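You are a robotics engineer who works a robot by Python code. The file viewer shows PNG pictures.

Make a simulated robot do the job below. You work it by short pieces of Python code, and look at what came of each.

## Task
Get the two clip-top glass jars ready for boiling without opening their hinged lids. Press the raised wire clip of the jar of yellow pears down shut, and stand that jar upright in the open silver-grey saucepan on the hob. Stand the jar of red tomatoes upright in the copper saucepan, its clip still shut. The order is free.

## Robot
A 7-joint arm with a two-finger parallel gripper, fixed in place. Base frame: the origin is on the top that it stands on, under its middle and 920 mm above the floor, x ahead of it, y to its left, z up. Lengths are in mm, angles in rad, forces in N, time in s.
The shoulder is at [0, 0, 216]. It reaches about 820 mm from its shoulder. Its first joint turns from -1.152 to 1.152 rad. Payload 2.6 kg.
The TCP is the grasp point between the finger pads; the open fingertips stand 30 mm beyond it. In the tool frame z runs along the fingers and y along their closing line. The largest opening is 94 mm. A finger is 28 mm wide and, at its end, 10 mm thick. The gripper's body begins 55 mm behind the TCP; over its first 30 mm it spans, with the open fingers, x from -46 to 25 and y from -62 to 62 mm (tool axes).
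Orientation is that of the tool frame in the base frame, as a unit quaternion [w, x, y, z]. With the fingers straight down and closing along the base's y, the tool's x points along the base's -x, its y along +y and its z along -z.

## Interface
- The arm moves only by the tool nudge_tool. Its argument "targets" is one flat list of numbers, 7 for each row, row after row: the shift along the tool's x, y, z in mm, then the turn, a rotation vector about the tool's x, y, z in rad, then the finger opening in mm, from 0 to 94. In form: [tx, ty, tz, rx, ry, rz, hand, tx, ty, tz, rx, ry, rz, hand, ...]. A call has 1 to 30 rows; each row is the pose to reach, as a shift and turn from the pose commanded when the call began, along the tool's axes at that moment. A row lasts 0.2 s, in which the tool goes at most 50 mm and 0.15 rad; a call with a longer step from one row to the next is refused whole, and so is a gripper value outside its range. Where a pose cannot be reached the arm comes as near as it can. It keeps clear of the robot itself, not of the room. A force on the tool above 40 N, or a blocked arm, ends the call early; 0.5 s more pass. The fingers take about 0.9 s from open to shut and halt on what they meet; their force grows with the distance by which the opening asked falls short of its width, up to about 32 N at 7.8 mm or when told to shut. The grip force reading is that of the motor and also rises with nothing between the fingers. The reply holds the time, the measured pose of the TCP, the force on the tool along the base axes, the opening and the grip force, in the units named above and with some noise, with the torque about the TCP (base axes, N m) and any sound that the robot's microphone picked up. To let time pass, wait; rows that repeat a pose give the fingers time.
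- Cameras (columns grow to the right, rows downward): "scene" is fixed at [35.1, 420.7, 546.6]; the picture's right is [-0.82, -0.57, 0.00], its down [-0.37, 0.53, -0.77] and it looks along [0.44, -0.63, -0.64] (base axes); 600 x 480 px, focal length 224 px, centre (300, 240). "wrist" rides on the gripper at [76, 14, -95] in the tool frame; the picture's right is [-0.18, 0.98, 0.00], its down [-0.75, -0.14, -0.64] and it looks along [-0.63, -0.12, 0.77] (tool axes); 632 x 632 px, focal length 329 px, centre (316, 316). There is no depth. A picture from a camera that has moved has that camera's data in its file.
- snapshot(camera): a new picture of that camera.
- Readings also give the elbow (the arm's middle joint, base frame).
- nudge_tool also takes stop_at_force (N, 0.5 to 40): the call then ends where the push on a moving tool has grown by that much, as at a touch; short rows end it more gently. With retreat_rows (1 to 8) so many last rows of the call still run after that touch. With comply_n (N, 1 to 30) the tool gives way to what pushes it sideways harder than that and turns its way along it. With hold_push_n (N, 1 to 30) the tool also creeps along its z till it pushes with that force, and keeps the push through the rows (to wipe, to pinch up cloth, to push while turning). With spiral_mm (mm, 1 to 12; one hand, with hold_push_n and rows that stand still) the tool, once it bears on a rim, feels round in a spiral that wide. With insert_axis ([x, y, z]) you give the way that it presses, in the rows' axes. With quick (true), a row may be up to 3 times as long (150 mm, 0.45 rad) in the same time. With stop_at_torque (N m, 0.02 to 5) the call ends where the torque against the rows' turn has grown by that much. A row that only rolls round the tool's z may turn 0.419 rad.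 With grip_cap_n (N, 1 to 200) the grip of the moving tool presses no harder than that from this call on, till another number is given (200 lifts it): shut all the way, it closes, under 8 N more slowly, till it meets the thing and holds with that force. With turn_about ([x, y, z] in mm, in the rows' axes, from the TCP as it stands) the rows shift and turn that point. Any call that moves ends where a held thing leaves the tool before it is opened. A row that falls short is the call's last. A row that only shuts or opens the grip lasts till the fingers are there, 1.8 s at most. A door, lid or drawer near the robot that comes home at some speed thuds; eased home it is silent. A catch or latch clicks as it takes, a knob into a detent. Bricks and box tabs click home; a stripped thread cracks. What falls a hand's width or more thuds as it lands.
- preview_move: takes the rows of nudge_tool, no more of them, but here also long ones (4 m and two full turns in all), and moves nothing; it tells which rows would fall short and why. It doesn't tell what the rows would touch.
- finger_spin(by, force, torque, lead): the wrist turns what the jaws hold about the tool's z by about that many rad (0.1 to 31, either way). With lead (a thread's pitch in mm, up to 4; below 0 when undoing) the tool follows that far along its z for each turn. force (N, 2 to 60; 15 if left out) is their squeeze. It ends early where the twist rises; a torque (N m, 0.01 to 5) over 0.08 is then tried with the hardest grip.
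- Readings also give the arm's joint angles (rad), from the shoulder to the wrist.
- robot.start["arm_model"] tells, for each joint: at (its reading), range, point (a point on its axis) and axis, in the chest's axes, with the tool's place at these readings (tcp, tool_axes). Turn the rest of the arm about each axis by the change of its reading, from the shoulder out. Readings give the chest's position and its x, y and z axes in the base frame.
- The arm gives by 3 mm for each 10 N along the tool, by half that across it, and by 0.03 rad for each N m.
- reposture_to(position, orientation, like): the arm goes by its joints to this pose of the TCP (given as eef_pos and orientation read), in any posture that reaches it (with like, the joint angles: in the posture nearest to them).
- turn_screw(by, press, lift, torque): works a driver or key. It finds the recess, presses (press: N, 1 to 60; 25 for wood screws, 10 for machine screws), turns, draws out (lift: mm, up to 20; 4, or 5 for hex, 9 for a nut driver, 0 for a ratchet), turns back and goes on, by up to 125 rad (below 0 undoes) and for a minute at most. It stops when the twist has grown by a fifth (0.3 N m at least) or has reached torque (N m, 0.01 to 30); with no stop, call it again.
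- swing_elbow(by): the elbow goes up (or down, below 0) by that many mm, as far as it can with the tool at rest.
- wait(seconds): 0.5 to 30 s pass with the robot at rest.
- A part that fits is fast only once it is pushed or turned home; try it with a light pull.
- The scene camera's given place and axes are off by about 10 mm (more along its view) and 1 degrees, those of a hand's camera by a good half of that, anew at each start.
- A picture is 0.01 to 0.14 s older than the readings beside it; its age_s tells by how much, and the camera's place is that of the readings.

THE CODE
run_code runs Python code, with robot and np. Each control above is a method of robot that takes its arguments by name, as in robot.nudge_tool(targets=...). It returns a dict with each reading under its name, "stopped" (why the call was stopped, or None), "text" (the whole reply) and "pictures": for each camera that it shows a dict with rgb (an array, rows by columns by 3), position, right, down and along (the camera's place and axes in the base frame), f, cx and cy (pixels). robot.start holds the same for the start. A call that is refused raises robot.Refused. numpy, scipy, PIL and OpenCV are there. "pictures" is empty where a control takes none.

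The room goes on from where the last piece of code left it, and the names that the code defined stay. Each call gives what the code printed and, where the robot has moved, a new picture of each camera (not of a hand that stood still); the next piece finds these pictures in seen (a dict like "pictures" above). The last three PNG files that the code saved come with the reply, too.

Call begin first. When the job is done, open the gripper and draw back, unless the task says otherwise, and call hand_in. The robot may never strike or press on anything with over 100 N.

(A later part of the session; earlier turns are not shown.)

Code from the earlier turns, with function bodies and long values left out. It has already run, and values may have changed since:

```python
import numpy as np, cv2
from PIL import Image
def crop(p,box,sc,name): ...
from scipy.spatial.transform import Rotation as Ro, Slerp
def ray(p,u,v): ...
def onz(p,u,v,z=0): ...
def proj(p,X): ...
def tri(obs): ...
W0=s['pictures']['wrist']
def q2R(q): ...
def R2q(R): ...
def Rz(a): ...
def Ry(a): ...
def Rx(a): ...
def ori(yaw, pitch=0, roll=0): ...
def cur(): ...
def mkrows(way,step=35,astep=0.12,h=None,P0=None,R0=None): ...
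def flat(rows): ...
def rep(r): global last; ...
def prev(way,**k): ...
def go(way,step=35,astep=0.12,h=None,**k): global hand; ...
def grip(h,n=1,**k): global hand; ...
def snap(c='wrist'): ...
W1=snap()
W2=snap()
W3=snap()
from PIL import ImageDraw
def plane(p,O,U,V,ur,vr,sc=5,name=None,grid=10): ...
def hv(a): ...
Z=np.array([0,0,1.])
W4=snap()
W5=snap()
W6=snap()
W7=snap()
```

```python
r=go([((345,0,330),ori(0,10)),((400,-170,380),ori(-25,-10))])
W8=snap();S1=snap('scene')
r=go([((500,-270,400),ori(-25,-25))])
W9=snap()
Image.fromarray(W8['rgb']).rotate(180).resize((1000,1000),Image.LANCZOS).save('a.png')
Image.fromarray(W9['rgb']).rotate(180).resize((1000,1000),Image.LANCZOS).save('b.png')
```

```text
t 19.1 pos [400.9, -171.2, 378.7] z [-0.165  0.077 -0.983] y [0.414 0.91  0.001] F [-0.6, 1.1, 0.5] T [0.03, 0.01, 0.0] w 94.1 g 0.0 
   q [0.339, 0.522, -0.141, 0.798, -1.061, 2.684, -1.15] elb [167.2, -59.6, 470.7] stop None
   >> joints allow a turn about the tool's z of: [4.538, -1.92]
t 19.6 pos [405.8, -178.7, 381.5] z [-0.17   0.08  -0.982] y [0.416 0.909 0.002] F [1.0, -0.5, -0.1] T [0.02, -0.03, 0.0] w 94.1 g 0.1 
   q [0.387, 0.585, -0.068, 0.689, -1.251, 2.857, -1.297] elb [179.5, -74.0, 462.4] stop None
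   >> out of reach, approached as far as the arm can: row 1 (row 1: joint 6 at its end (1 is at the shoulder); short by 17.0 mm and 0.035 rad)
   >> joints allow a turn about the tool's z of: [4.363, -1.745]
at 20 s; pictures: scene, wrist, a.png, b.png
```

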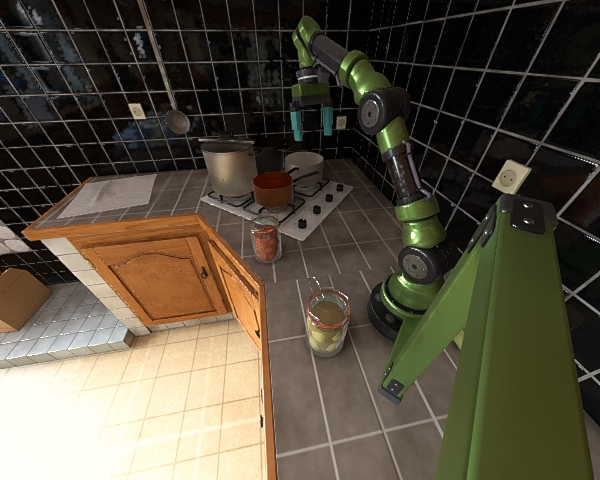

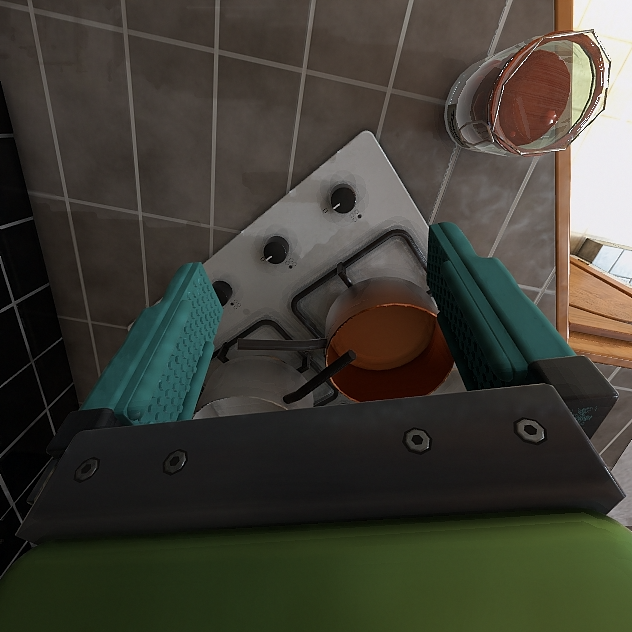

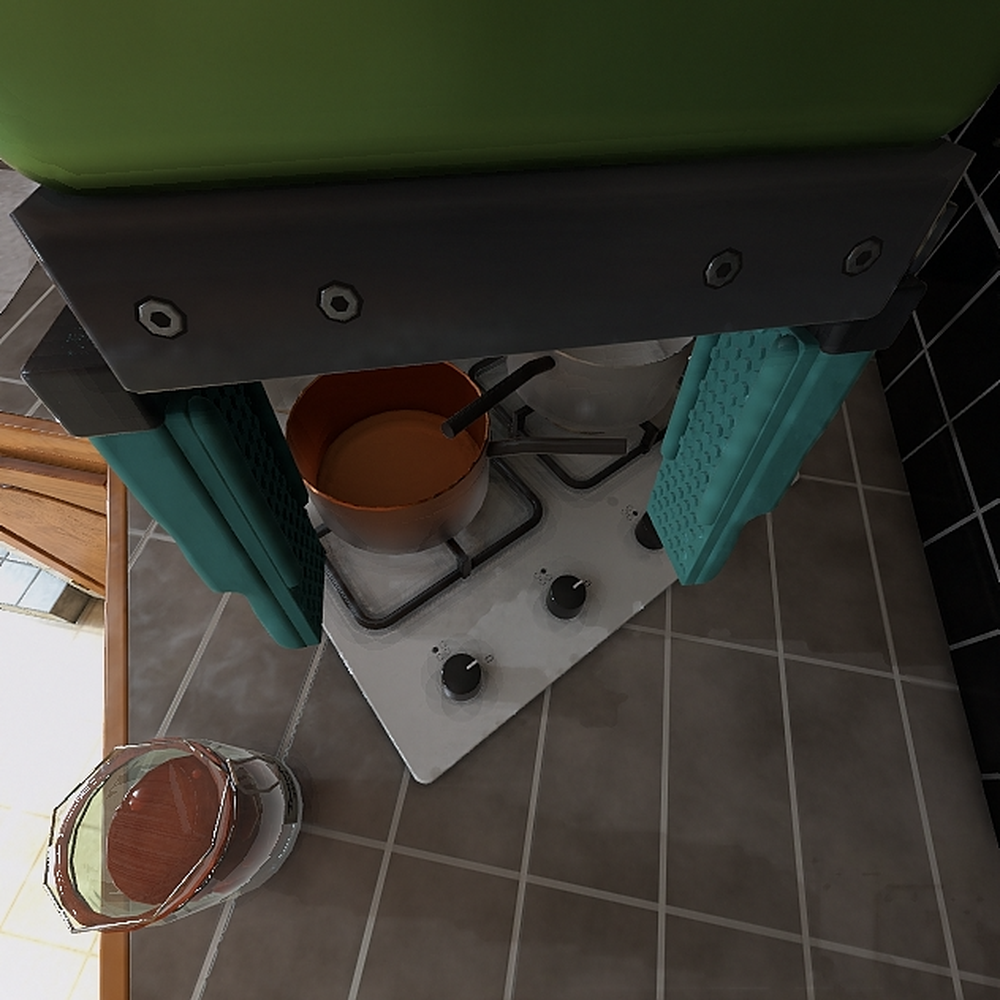

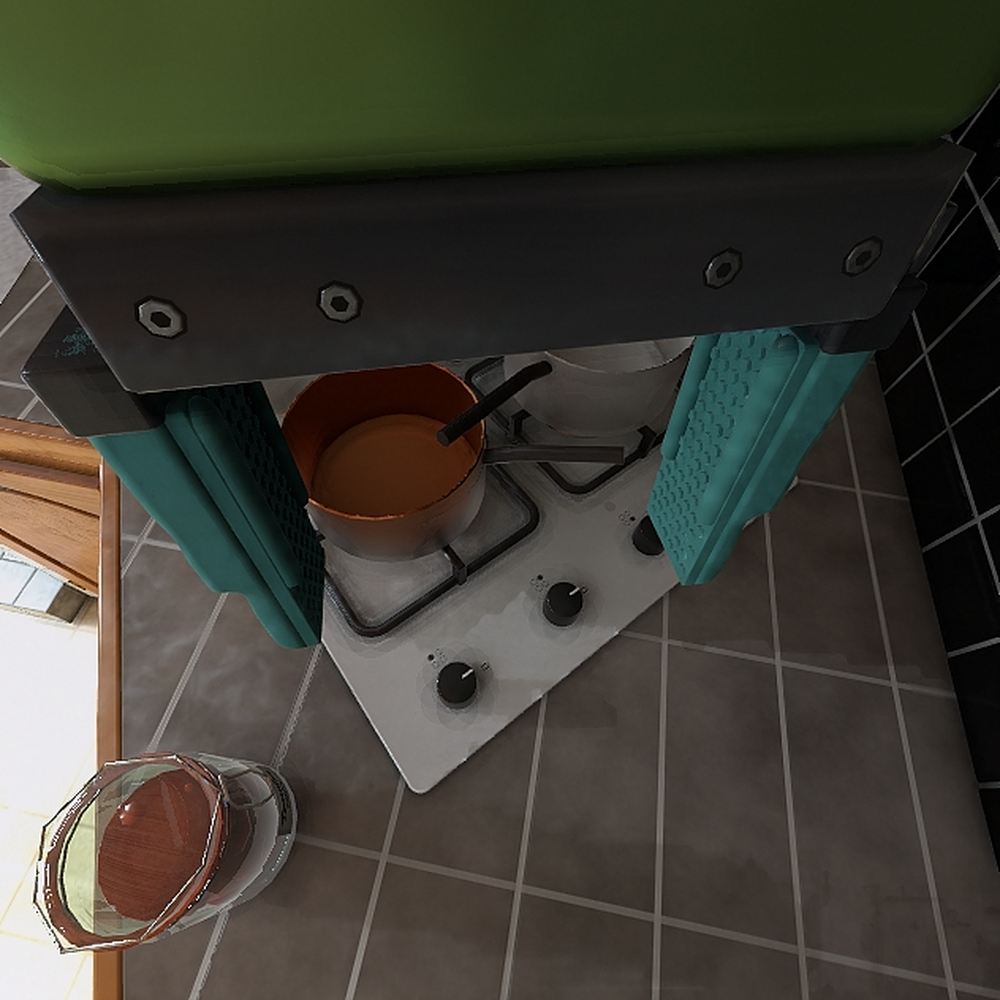

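```python
for way in [[((470,-270,380),ori(-35,5))],[((470,-270,380),ori(-35,5)),((520,-360,380),ori(-38,20))]]:
    prev(way)
r=go([((470,-270,360),ori(-35,5))])
W10=snap()
Image.fromarray(W10['rgb']).rotate(180).resize((1000,1000),Image.LANCZOS).save('a.png')
crop(S1,(190,120,370,250),6,'b.png')
```

```text
would fall short: row 2 (row 2: joint 6 at its end (1 is at the shoulder); short by 57.0 mm and 0.175 rad; no clear posture reaches the last pose from here; it does with the tool turned by [0.087, -0.524, 0.035] rad about the base axes)
would fall short: row 2, 3, 4 (row 2: joint 6 at its end (1 is at the shoulder); short by 57.0 mm and 0.175 rad; no clear posture reaches the last pose from here; it does with the tool turned by [-0.314, -0.419, 0.0] rad about the base axes)
t 20.8 pos [460.3, -253.1, 363.6] z [ 0.039 -0.024 -0.999] y [0.55  0.835 0.001] F [0.1, -0.8, 0.3] T [0.01, 0.01, 0.03] w 94.1 g 0.0 
   q [0.492, 0.874, -0.089, 0.211, -1.072, 2.695, -1.079] elb [223.9, -122.1, 395.1] stop None
   >> out of reach, approached as far as the arm can: row 4 (row 4: the arm is stretched; short by 19.0 mm and 0.052 rad)
   >> joints allow a turn about the tool's z of: [4.189, -1.92]
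at 21 s; pictures: scene, wrist, a.png, b.png
```

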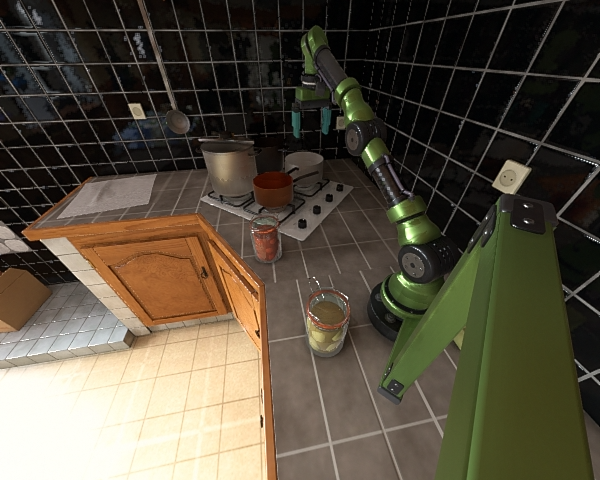

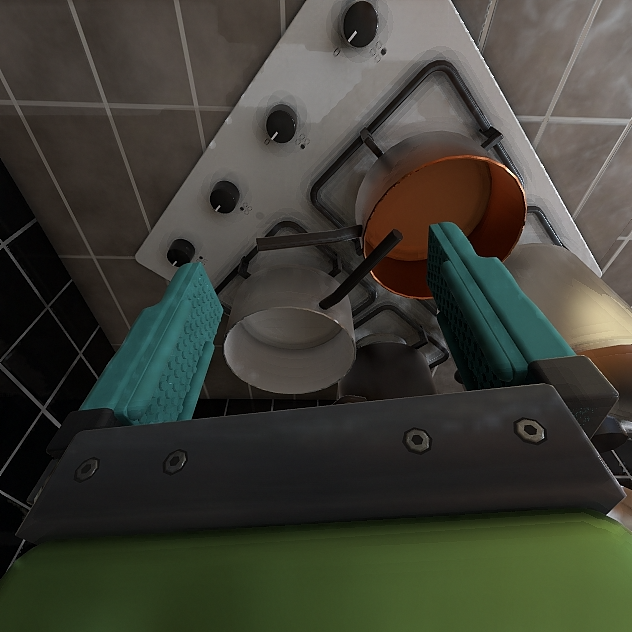

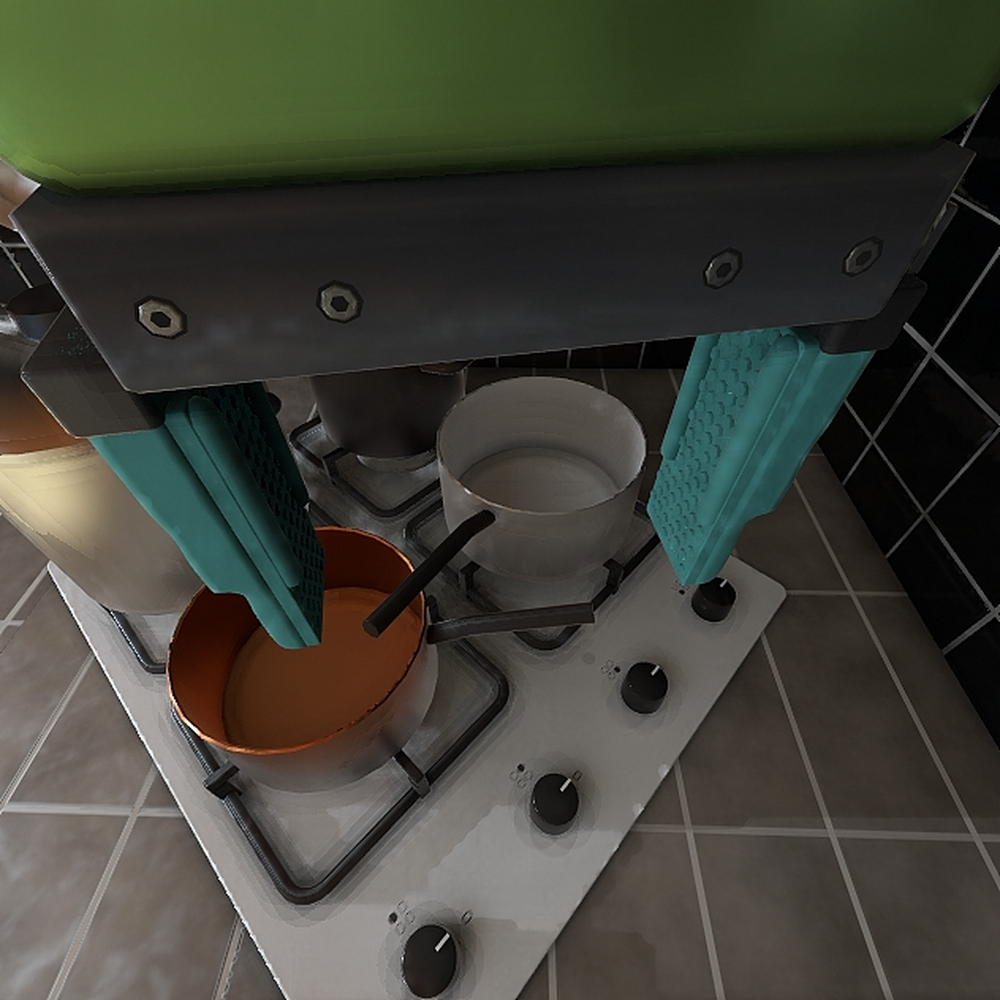

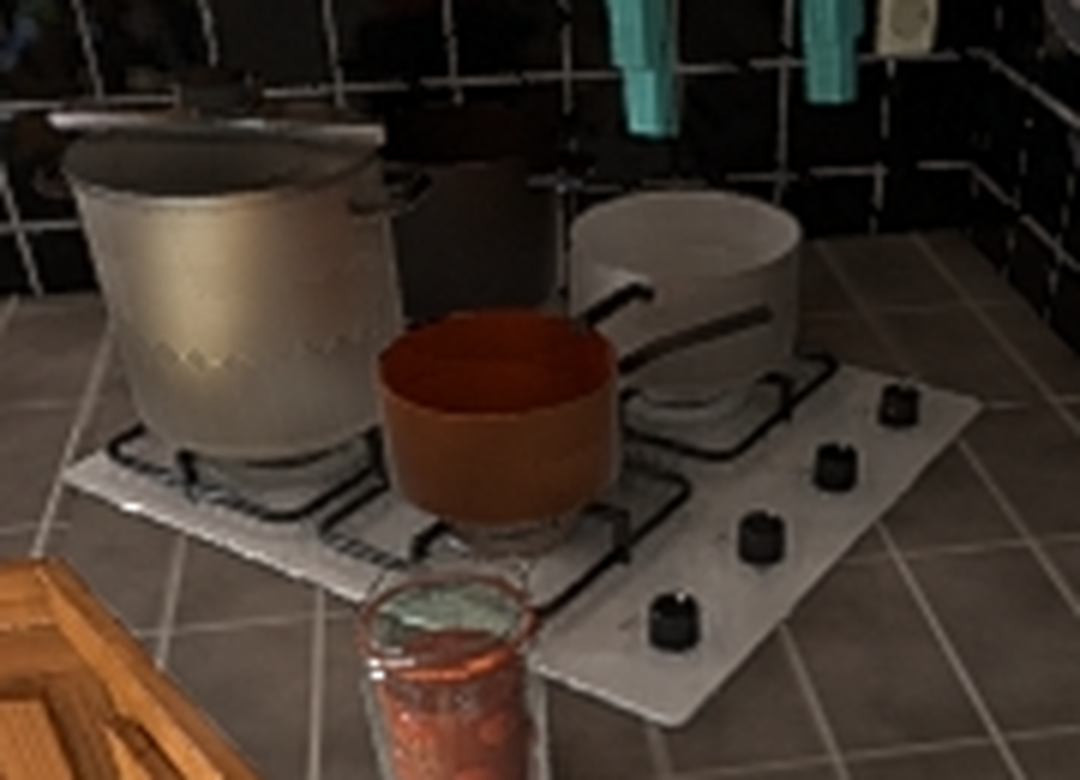

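```python
Ws={'W0':W0,'W1':W1,'W2':W2,'W3':W3,'W4':W4,'W5':W5,'W6':W6,'W7':W7,'W8':W8,'W10':W10}
ims=[]
for k,p in Ws.items():
    im=plane(p,(0,0,0),(1,0,0),(0,1,0),(0,650),(-450,350),0.6,None,grid=100)
    ImageDraw.Draw(im).text((50,20),k,fill=(255,0,0)); ims.append(np.array(im))
Image.fromarray(np.vstack([np.hstack(ims[:5]),np.hstack(ims[5:])])).save('a.png')
```

```text
at 21 s; pictures: a.png
```

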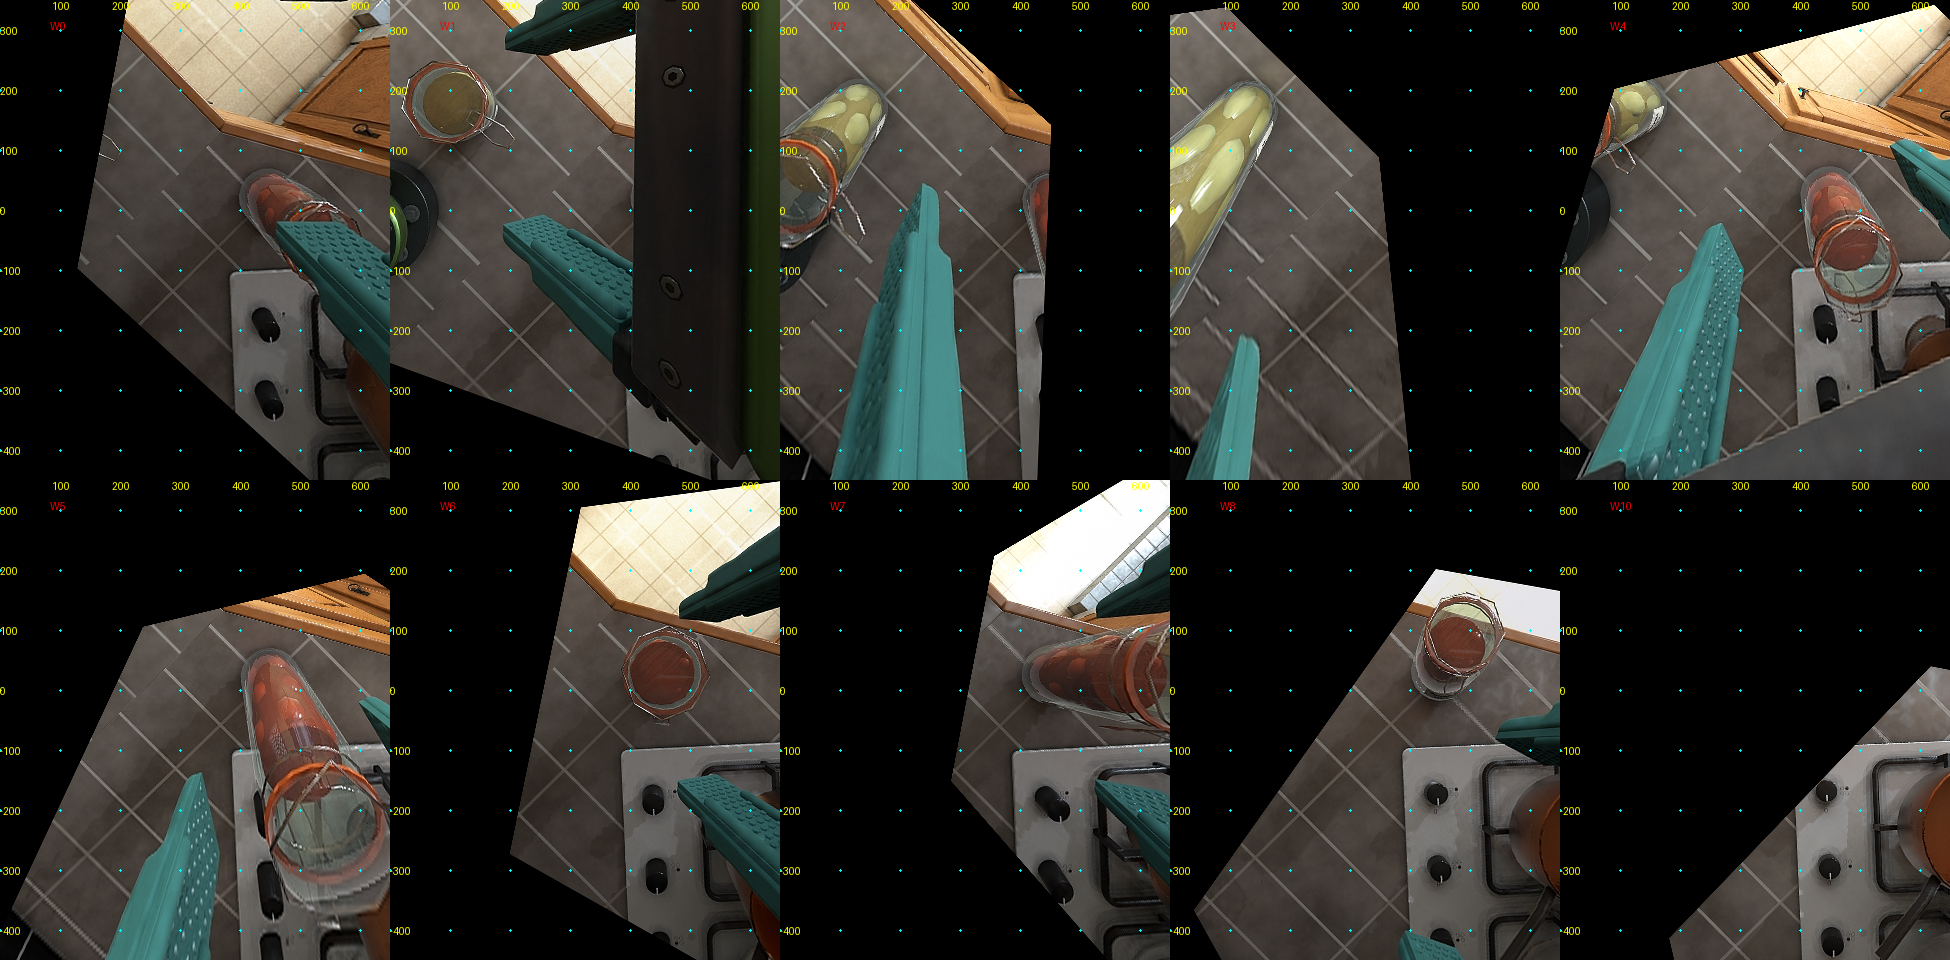

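```python
from scipy.optimize import least_squares
def rect(p,x0,x1,y0,y1,z=0):
    xx,yy=np.meshgrid(np.arange(x0,x1,1.),np.arange(y0,y1,1.))
    X=np.stack([xx,yy,0*xx+z],-1);px=proj(p,X).astype(np.float32)
    front=((X-p['position'])@p['along'])>0
    rgb=cv2.remap(p['rgb'],px[...,0]-.5,px[...,1]-.5,cv2.INTER_CUBIC).astype(np.float32)
    sat=(rgb.max(-1)-rgb.min(-1))/(rgb.max(-1)+10)
    ok=front&(px[...,0]>2)&(px[...,0]<630)&(px[...,1]>2)&(px[...,1]<385)&(cv2.GaussianBlur(sat,(0,0),2)<0.3)
    g=np.log(rgb.mean(-1)+10);g=cv2.GaussianBlur(g,(0,0),1.2)-cv2.GaussianBlur(g,(0,0),6)
    return g,ok
x0,x1,y0,y1=0,650,-500,350
RG={k:rect(p,x0,x1,y0,y1) for k,p in Ws.items()}
def ontile(x,y):
    if x>370 and y<-80: return False
    if np.hypot(x-133,y-174)<65 or np.hypot(x-450,y-22)<65 or np.hypot(x,y)<100: return False
    if x+y>480 or y>134-(x-367)*0.268-20 and x>350: return False
    return True
M=[];ks=list(Ws);h=16;sr=12
for a in ks:
    g,ok=RG[a];m=cv2.erode(ok.astype(np.uint8),np.ones((2*h+1,2*h+1),np.uint8))
    cs=cv2.goodFeaturesToTrack(g,60,0.03,25,mask=m,blockSize=11)
    if cs is None: continue
    for c in cs[:,0].astype(int):
        i,j=c[1],c[0]
        if not ontile(j+x0,i+y0) or min(i,j)<h+sr or i>g.shape[0]-h-sr-2 or j>g.shape[1]-h-sr-2: continue
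        T=g[i-h:i+h+1,j-h:j+h+1]
        gy,gx=np.gradient(T);ev=np.linalg.eigvalsh([[np.sum(gx*gx),np.sum(gx*gy)],[np.sum(gx*gy),np.sum(gy*gy)]])
        if ev[0]/ev[1]<0.12: continue
        for b in ks:
            if b==a: continue
            g2,ok2=RG[b]
            if not ok2[i-h:i+h+1,j-h:j+h+1].all(): continue
            C=cv2.matchTemplate(g2[i-h-sr:i+h+sr+1,j-h-sr:j+h+sr+1],T,cv2.TM_CCOEFF_NORMED)
            u,v=np.unravel_index(C.argmax(),C.shape)
            if C[u,v]<0.85 or min(u,v)==0 or max(u,v)==2*sr: continue
            du=.5*(C[u-1,v]-C[u+1,v])/(C[u-1,v]-2*C[u,v]+C[u+1,v]);dv=.5*(C[u,v-1]-C[u,v+1])/(C[u,v-1]-2*C[u,v]+C[u,v+1])
            M.append((a,b,proj(Ws[a],[j+x0,i+y0,0]),proj(Ws[b],[j+x0+v-sr+dv,i+y0+u-sr+du,0])))
print(len(M),{k:sum(m[0]==k or m[1]==k for m in M) for k in ks})
def corr(p,c,dp=np.zeros(3)):
    Rm=np.stack([p['right'],p['down'],p['along']],1);U,_,Vt=np.linalg.svd(Rm);Rm=U@Vt
    q=dict(p);q['position']=p['position']+Rm@c[:3]+dp;R2=Rm@Ro.from_rotvec(c[3:6]).as_matrix()
    q['right'],q['down'],q['along']=R2.T;return q
def res(x):
    P={k:corr(Ws[k],x[:6],x[6+3*i:9+3*i]) for i,k in enumerate(ks)}
    r=[(onz(P[a],*pa)-onz(P[b],*pb))[:2]/0.7 for a,b,pa,pb in M]
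    return np.concatenate(r+[x[:3]/5,x[3:6]/0.01,x[6:]/0.3])
x=np.zeros(6+3*len(ks));print('before',np.median(np.abs(res(x)[:2*len(M)]))*.7)
so=least_squares(res,x,loss='soft_l1');cc=so.x[:6]
print('after',np.median(np.abs(so.fun[:2*len(M)]))*.7,cc[:3],np.degrees(cc[3:]),so.x[6:].reshape(-1,3))
print(np.sqrt(np.diag(np.linalg.inv(so.jac.T@so.jac)))[:6])
```

```text
154 {'W0': 30, 'W1': 32, 'W2': 46, 'W3': 43, 'W4': 39, 'W5': 35, 'W6': 29, 'W7': 12, 'W8': 35, 'W10': 7}
before 3.1323194307882996
after 0.16768632310640896 [-1.299 -2.778  1.052] [-0.584  0.283 -0.462] [[ 0.073  1.756 -0.057]
 [ 0.211  0.146 -0.198]
 [ 0.038 -0.296 -1.089]
 [ 0.263  0.452  0.457]
 [-0.489 -0.43   0.74 ]
 [ 0.693  0.311 -0.483]
 [-0.341 -1.212  0.214]
 [ 0.254  0.651 -0.004]
 [-0.349 -0.724 -0.196]
 [-0.401 -0.158  0.102]]
[0.41  0.47  0.379 0.001 0.001 0.   ]
at 21 s; pictures: none, as the robot has not moved
```

```python
C={k:corr(Ws[k],cc,so.x[6+3*i:9+3*i]) for i,k in enumerate(ks)}
def wsnap(): return corr(snap('wrist'),cc)
plane(C['W1'],(0,0,138),(1,0,0),(0,1,0),(70,230),(100,240),6,'a.png')
plane(C['W3'],(133,174,0),hv(-31),Z,(-70,110),(-20,190),5,'b.png')
plane(C['W6'],(0,0,138),(1,0,0),(0,1,0),(380,520),(-50,90),7,'c.png')
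```

```text
at 21 s; pictures: a.png, b.png, c.png
```

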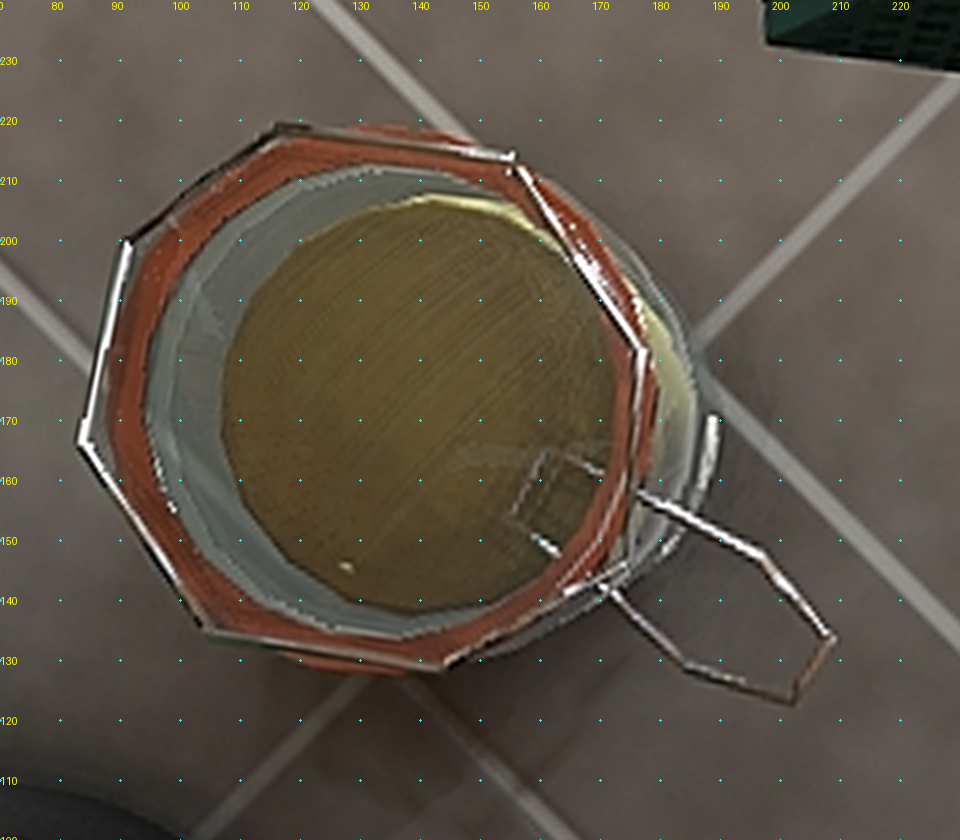

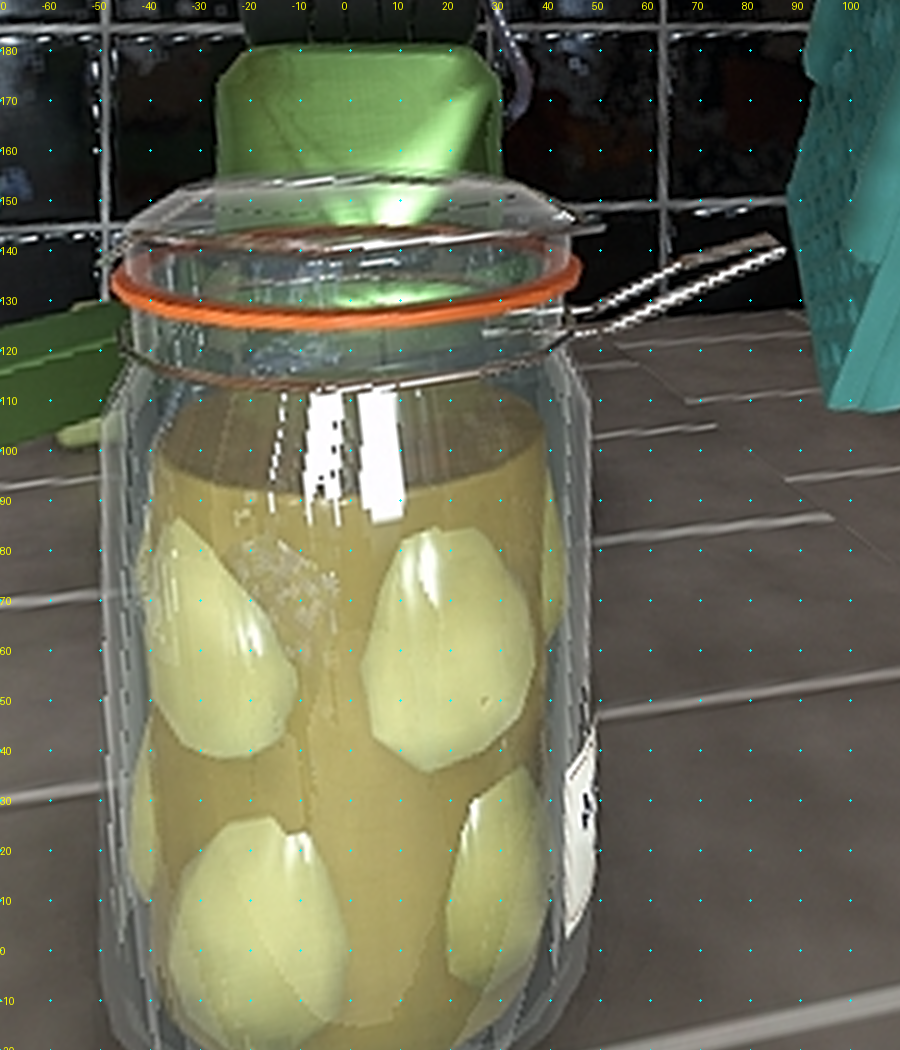

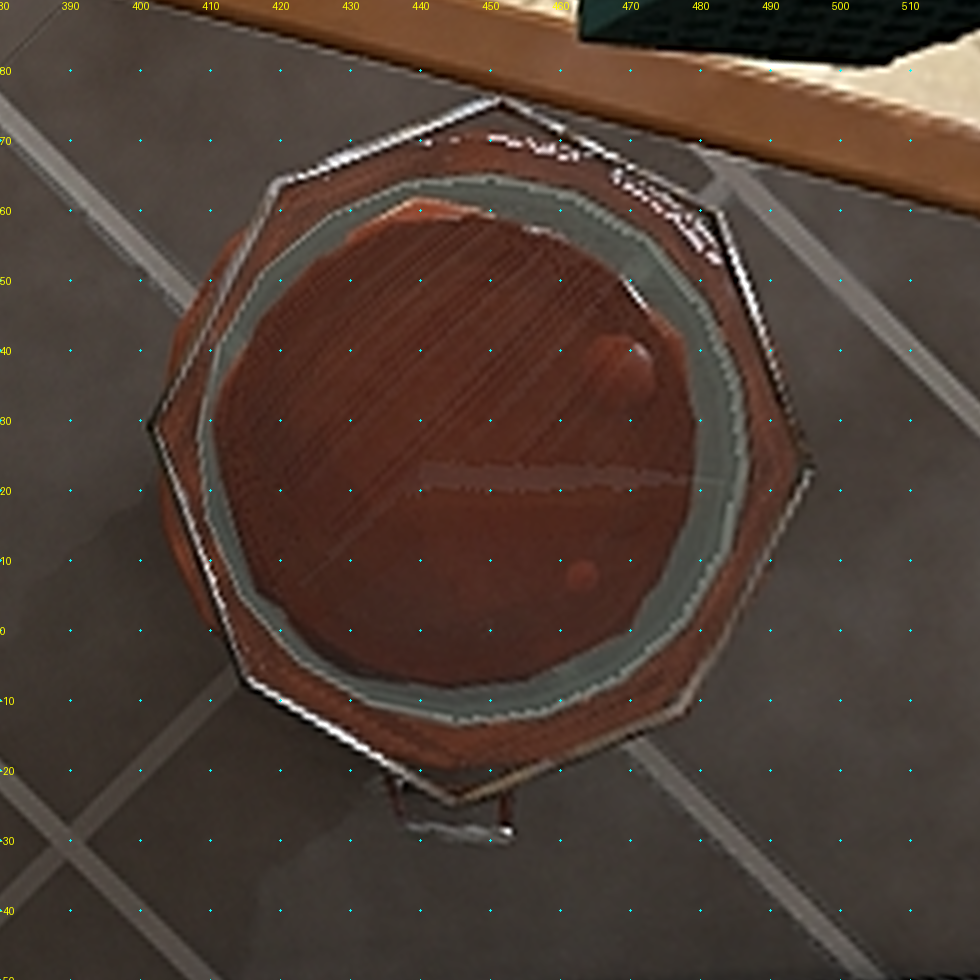

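```python
def chk(way,step=35,astep=0.12):
    r=robot.preview_move(targets=flat(mkrows(way,step,astep)))
    ok='every row is in reach' in r['text']
    if not ok: print('PREVIEW',r['text'])
    return ok
def sgo(way,step=35,astep=0.12,**k):
    if chk(way,step,astep): return go(way,step,astep,**k)
    raise Exception('not reachable')
r=sgo([((430,-250,345),ori(-35,8)),((400,-370,290),ori(-25,15))])
W11=wsnap()
Image.fromarray(W11['rgb']).crop((120,120,520,420)).rotate(180).resize((1200,900),Image.LANCZOS).save('a.png')
Image.fromarray(W10['rgb']).crop((170,120,570,420)).rotate(180).resize((1200,900),Image.LANCZOS).save('b.png')
```

```text
t 22.6 pos [401.5, -371.1, 292.6] z [ 0.236 -0.109 -0.966] y [0.421 0.907 0.001] F [0.1, 1.0, 0.5] T [-0.01, 0.02, 0.0] w 94.1 g 0.0 
   q [0.915, 0.564, 0.243, 1.042, -0.51, 1.543, -0.735] elb [118.7, -143.1, 464.3] stop None
   >> joints allow a turn about the tool's z of: [4.014, -2.269]
at 23 s; pictures: scene, wrist, a.png, b.png
```

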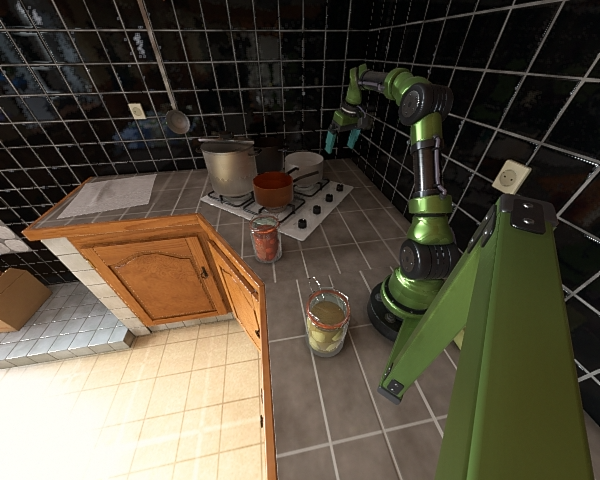

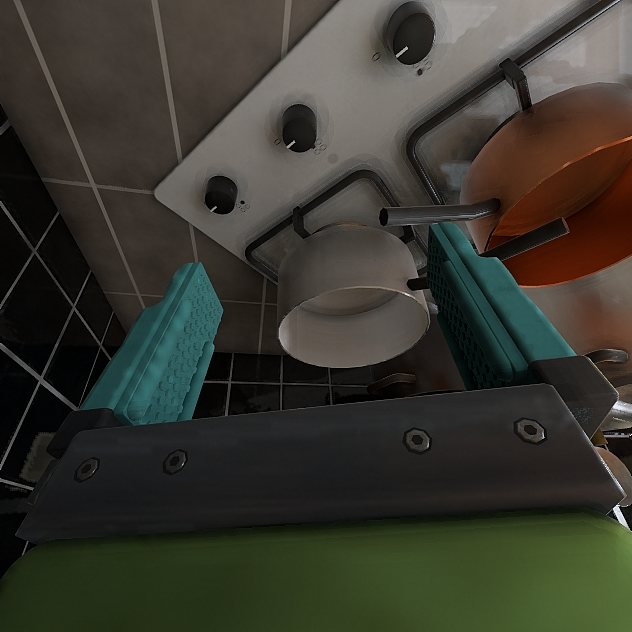

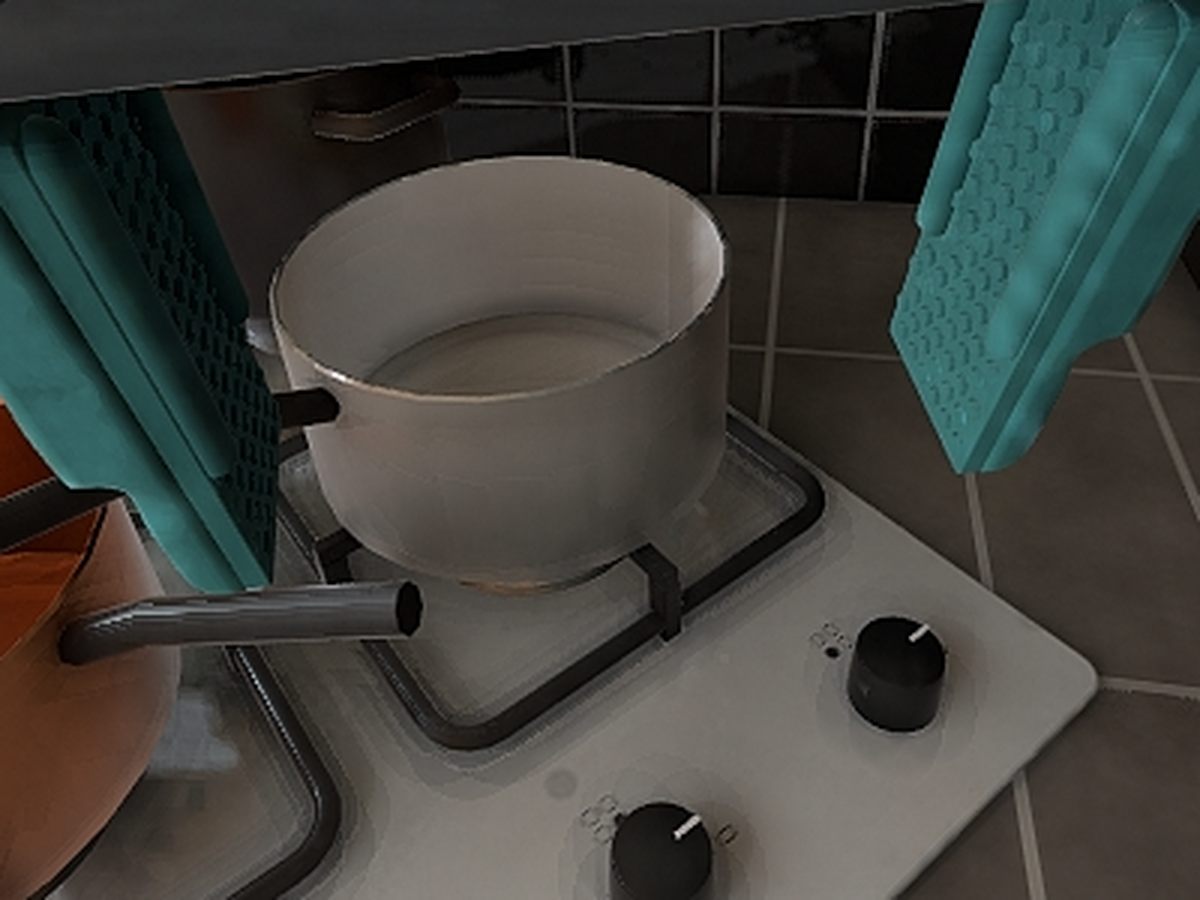

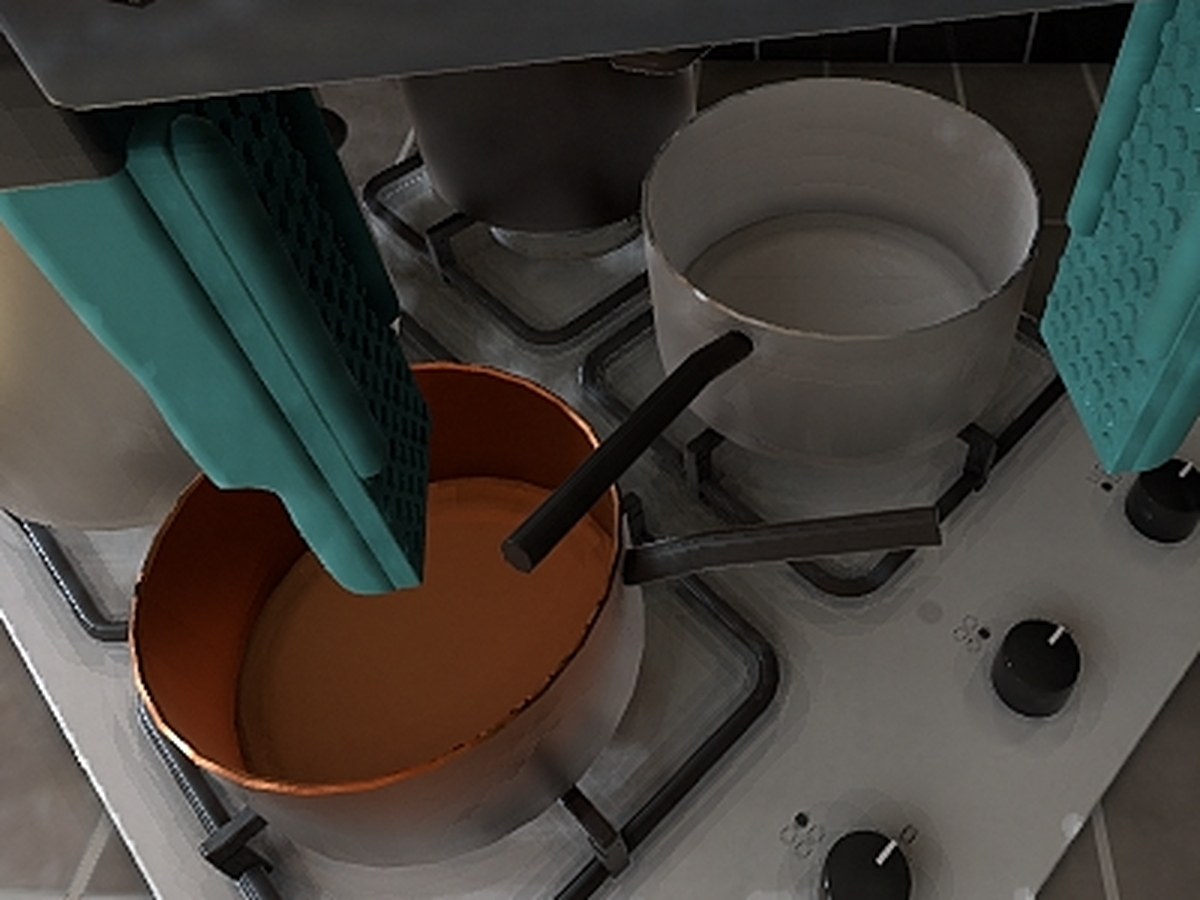

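```python
C['W11']=W11
f11=lambda x,y:(520-x/3,420-y/3); f10=lambda x,y:(570-x/3,420-y/3); f8=lambda x,y:(632-x*.632,632-y*.632)
def fitc(obs,x0,fix=None):
    def r(x):
        if fix is not None: x=np.r_[fix[:2],x]
        return np.array([np.linalg.norm(onz(p,u,v,x[2])[:2]-x[:2])-x[3] for p,u,v in obs])
    so=least_squares(r,x0 if fix is None else x0[2:]);return so.x,np.abs(so.fun).max()
sil=[(C['W11'],*f11(*a)) for a in [(272,300),(300,238),(400,178),(530,156),(650,175),(715,220),(727,262),(690,325),(600,377),(480,399),(380,391),(300,352)]]+[(C['W10'],*f10(*a)) for a in [(645,200),(680,128),(760,88),(840,78),(940,97),(1015,155),(1040,215),(1010,280),(940,323),(850,338),(760,325),(685,280)]]
SIL,e=fitc(sil,[600,-450,150,90]);print('silver',SIL,e)
cop=[(C['W10'],*f10(*a)) for a in [(132,640),(160,535),(200,478),(440,365),(520,380),(590,430),(620,520),(605,600),(540,700),(430,768),(310,791),(220,770),(155,710)]]+[(C['W8'],*f8(*a)) for a in [(288,430),(300,470),(330,496),(385,509),(440,495),(480,460),(490,425),(475,385),(450,363),(320,378)]]+[(C['W11'],*a) for a in [(487,246),(510,208),(560,169),(620,141),(540,286),(600,271)]]
COP,e=fitc(cop,[600,-200,150,90]);print('copper',COP,e)
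print('sil floor',fitc([(C['W11'],*f11(*a)) for a in [(370,377),(430,337),(530,314),(620,324),(655,340)]]+[(C['W10'],*f10(*a)) for a in [(690,265),(750,226),(840,212),(930,237),(985,288)]],[0,0,50,80],SIL))
print('cop floor',fitc([(C['W10'],*f10(*a)) for a in [(243,760),(238,690),(260,615),(305,550),(440,480),(520,480),(595,520)]]+[(C['W8'],*f8(*a)) for a in [(320,462),(345,430),(400,410),(440,415)]],[0,0,50,80],COP))
print('sil handle tip',tri([(C['W10'],*f10(517,557)),(C['W8'],*f8(447,431)),(C['W11'],566,225)]))
print('sil handle root',tri([(C['W10'],*f10(742,343)),(C['W8'],*f8(547,363)),(C['W11'],*f11(330,405))]))
print('cop handle tip',tri([(C['W10'],*f10(938,525)),(C['W8'],*f8(626,445)),(C['W11'],*f11(408,608))]))
print('cop handle root',tri([(C['W10'],*f10(628,567)),(C['W8'],*f8(490,449)),(C['W11'],*f11(68,643))]))
print('wall',onz(C['W11'],40,176),onz(C['W11'],120,325),onz(C['W8'],0,90),onz(C['W8'],75,400),onz(C['W11'],250,354),onz(C['W10'],230,399))
```

```text
silver [ 639.916 -472.924  147.878   93.735] 2.326812996727682
copper [ 624.606 -223.376  137.914   83.134] 1.7794956185456527
sil floor (array([54.803, 91.029]), np.float64(0.9082924618510333))
cop floor (array([60.085, 80.881]), np.float64(1.4916281471348753))
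sil handle tip (array([ 569.965, -247.8  ,  168.73 ]), [0.5, 0.4, 0.5])
sil handle root (array([ 614.12 , -383.002,  129.393]), [1.6, 1.5, 0.1])
cop handle tip (array([ 489.11 , -361.127,  156.7  ]), [0.6, 1.5, 0.9])
cop handle root (array([ 563.091, -282.313,  126.728]), [0.8, 0.7, 1.5])
wall [ 325.703 -690.334    0.   ] [ 547.141 -915.642    0.   ] [  90.296 -451.705    0.   ] [ 468.355 -835.693    0.   ] [ 788.423 -807.379    0.   ] [ 766.147 -829.71     0.   ]
at 23 s; pictures: none, as the robot has not moved
```

```python
PJ=np.array([133,173.5,0]);TJ=np.array([447.5,25.5,0])
def bright(p,g=1.8):
    q=dict(p);q['rgb']=np.clip(255*(p['rgb']/255.)**(1/g),0,255).astype(np.uint8);return q
plane(bright(C['W7'],1.5),TJ,hv(-93.5),Z,(-60,80),(60,175),8,'a.png')
plane(C['W3'],PJ,hv(-31),Z,(10,100),(100,165),12,'b.png')
r=sgo([((400,-300,330),ori(-25,15)),((330,-20,300),ori(-5,25)),((310,-25,190),ori(-3,45))])
W12=wsnap();C['W12']=W12
plane(bright(W12,1.5),TJ,hv(-93.5),Z,(-60,80),(60,175),8,'c.png')
```

```text
PREVIEW would fall short: row 16 (row 16: joint 4 at its end (1 is at the shoulder); short by 20.0 mm and 0.07 rad; no clear posture reaches the last pose from here; it does with the tool turned by [-0.122, 0.192, -0.14] rad about the base axes)
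Traceback (most recent call last):
  File "code17", line 7, in <module>
    r=sgo([((400,-300,330),ori(-25,15)),((330,-20,300),ori(-5,25)),((310,-25,190),ori(-3,45))])
  File "code15", line 9, in sgo
    raise Exception('not reachable')
Exception: not reachable
at 23 s; pictures: scene, wrist, a.png, b.png
```

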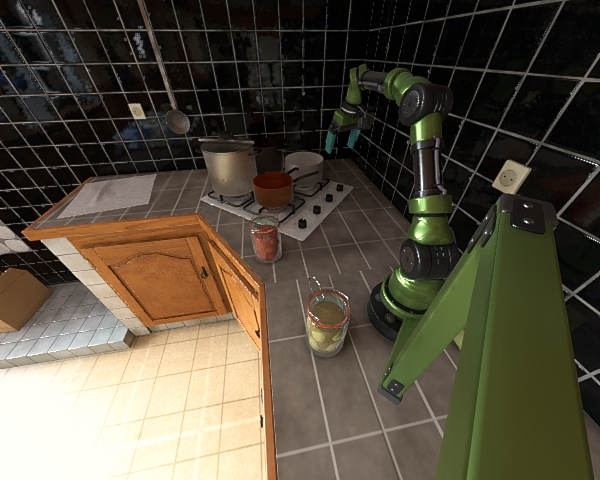

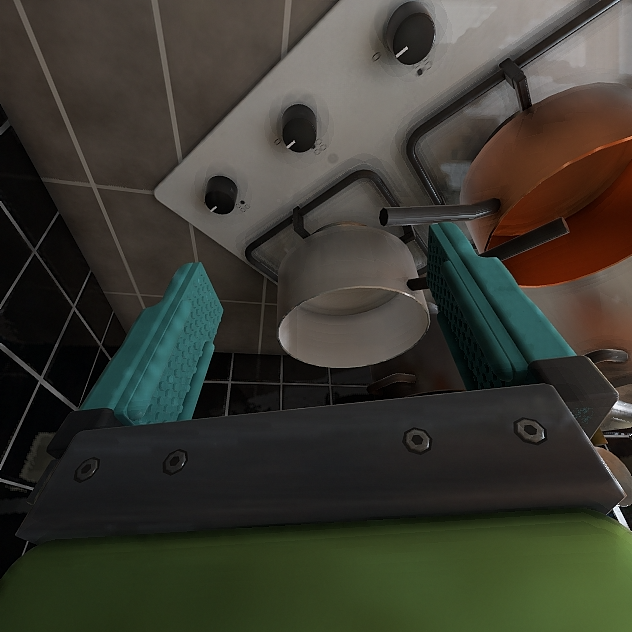

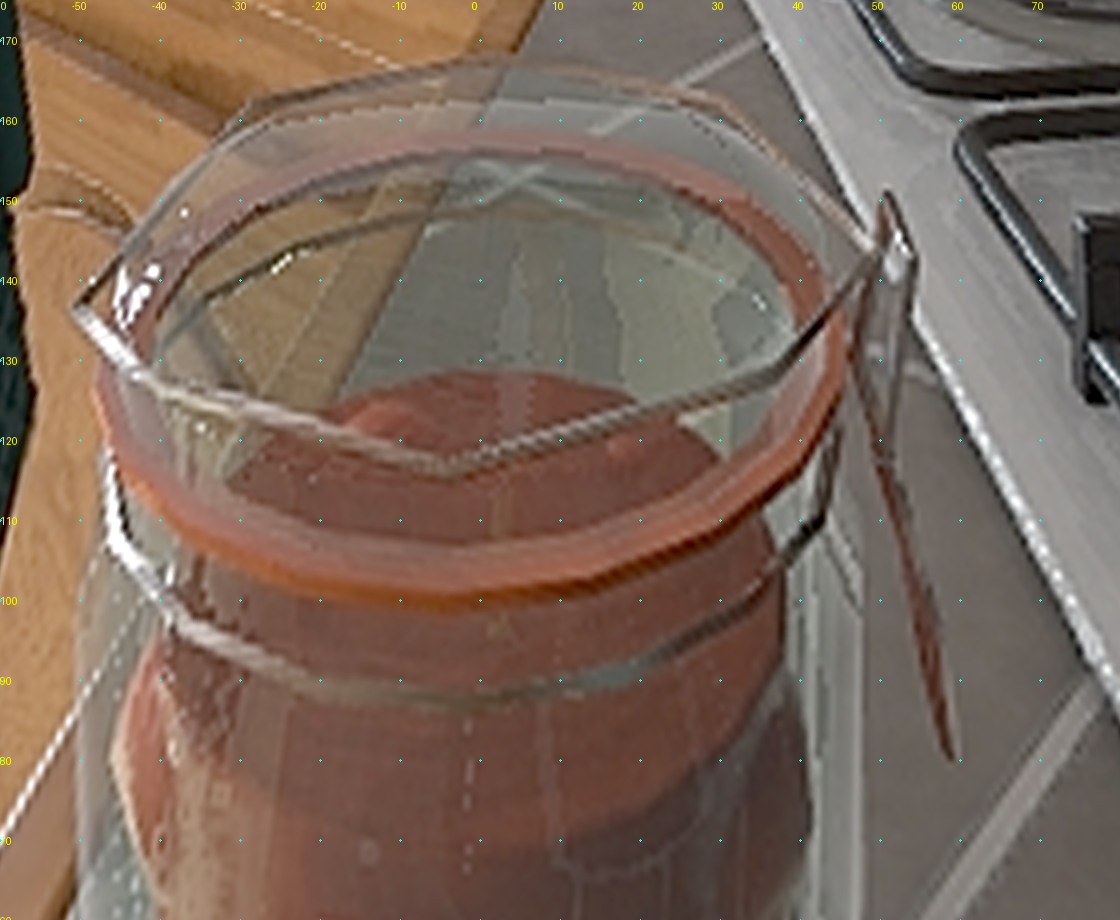

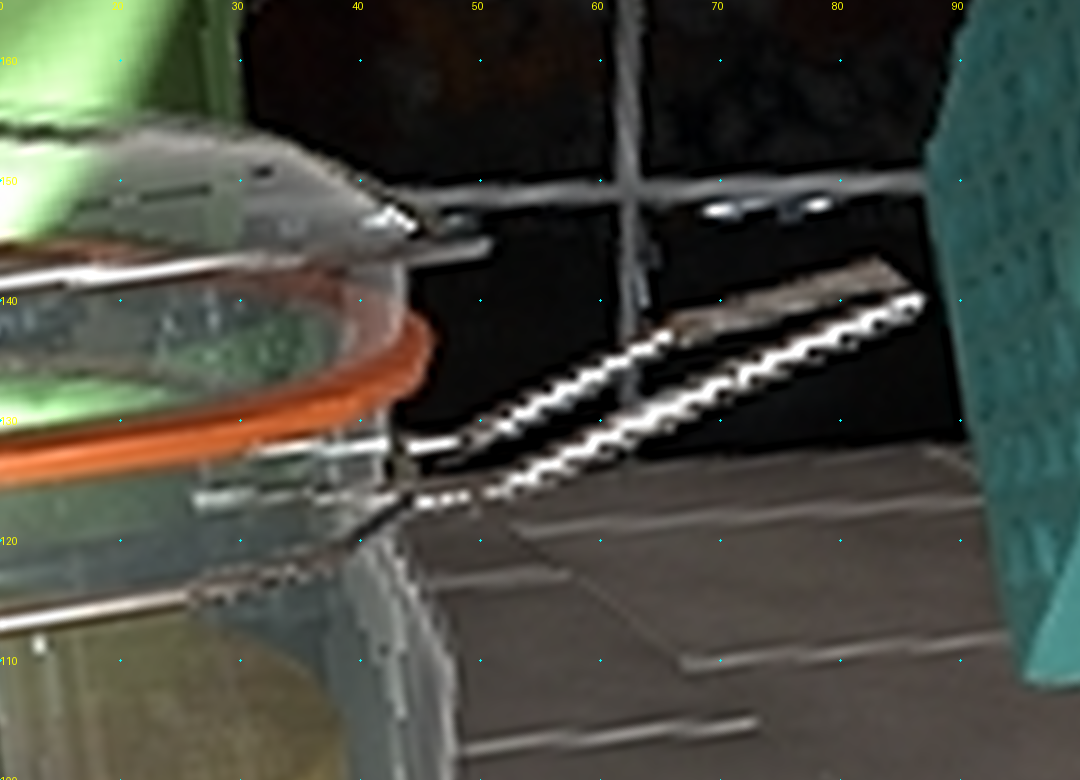

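```python
P,R=cur()
for (u,v,yy) in [(200,262,-47),(223,310,-47),(430,226,47),(427,280,47)]:
    o,d=ray(W11,u,v);o=R.T@(o-P);d=R.T@d;print(o+d*(yy-o[1])/d[1])
CD=-31.5
def rz(r,z,t=0): return PJ+hv(CD)*r+Z*z+hv(CD+90)*t
def press_pose(r,z,tilt=25,t=0):
    R=ori(CD,-tilt);return rz(r,z,t)-R@np.array([14,0,30.]),R
def grasp_pose(J,head,pitch=70,z=138,back=8):
    R=ori(head+180,-pitch);return np.array([J[0],J[1],z])-back*R[:,2],R
way=[((380,-200,330),ori(-25,5)),((280,80,290),ori(-31,-10)),press_pose(75,175),press_pose(75,140),press_pose(78,120),press_pose(57,95),press_pose(120,130)]
g=grasp_pose(PJ,CD+180)
way+=[(g[0]-g[1][:,2]*100,g[1]),g,(g[0]+Z*120,g[1])]
prev(way,step=150,astep=0.5)
way+=[grasp_pose((260,170),90,z=280),grasp_pose((420,60),20,z=320),grasp_pose((560,-330),-30,z=320),grasp_pose((622,-460),-36,z=310),grasp_pose((622,-460),-36,z=193)]
print(len(mkrows(way,300,1.5)))
prev(way,step=300,astep=1.5)
```

```text
[ 16.341 -47.     26.247]
[-10.316 -47.     26.665]
[15.081 47.    28.06 ]
[-10.962  47.     28.478]
every row is in reach
16
would fall short: row 14 (row 14: the arm is stretched; short by 118.0 mm and 3.368 rad; another posture of the arm reaches the last pose)
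at 23 s; pictures: scene, wrist
```

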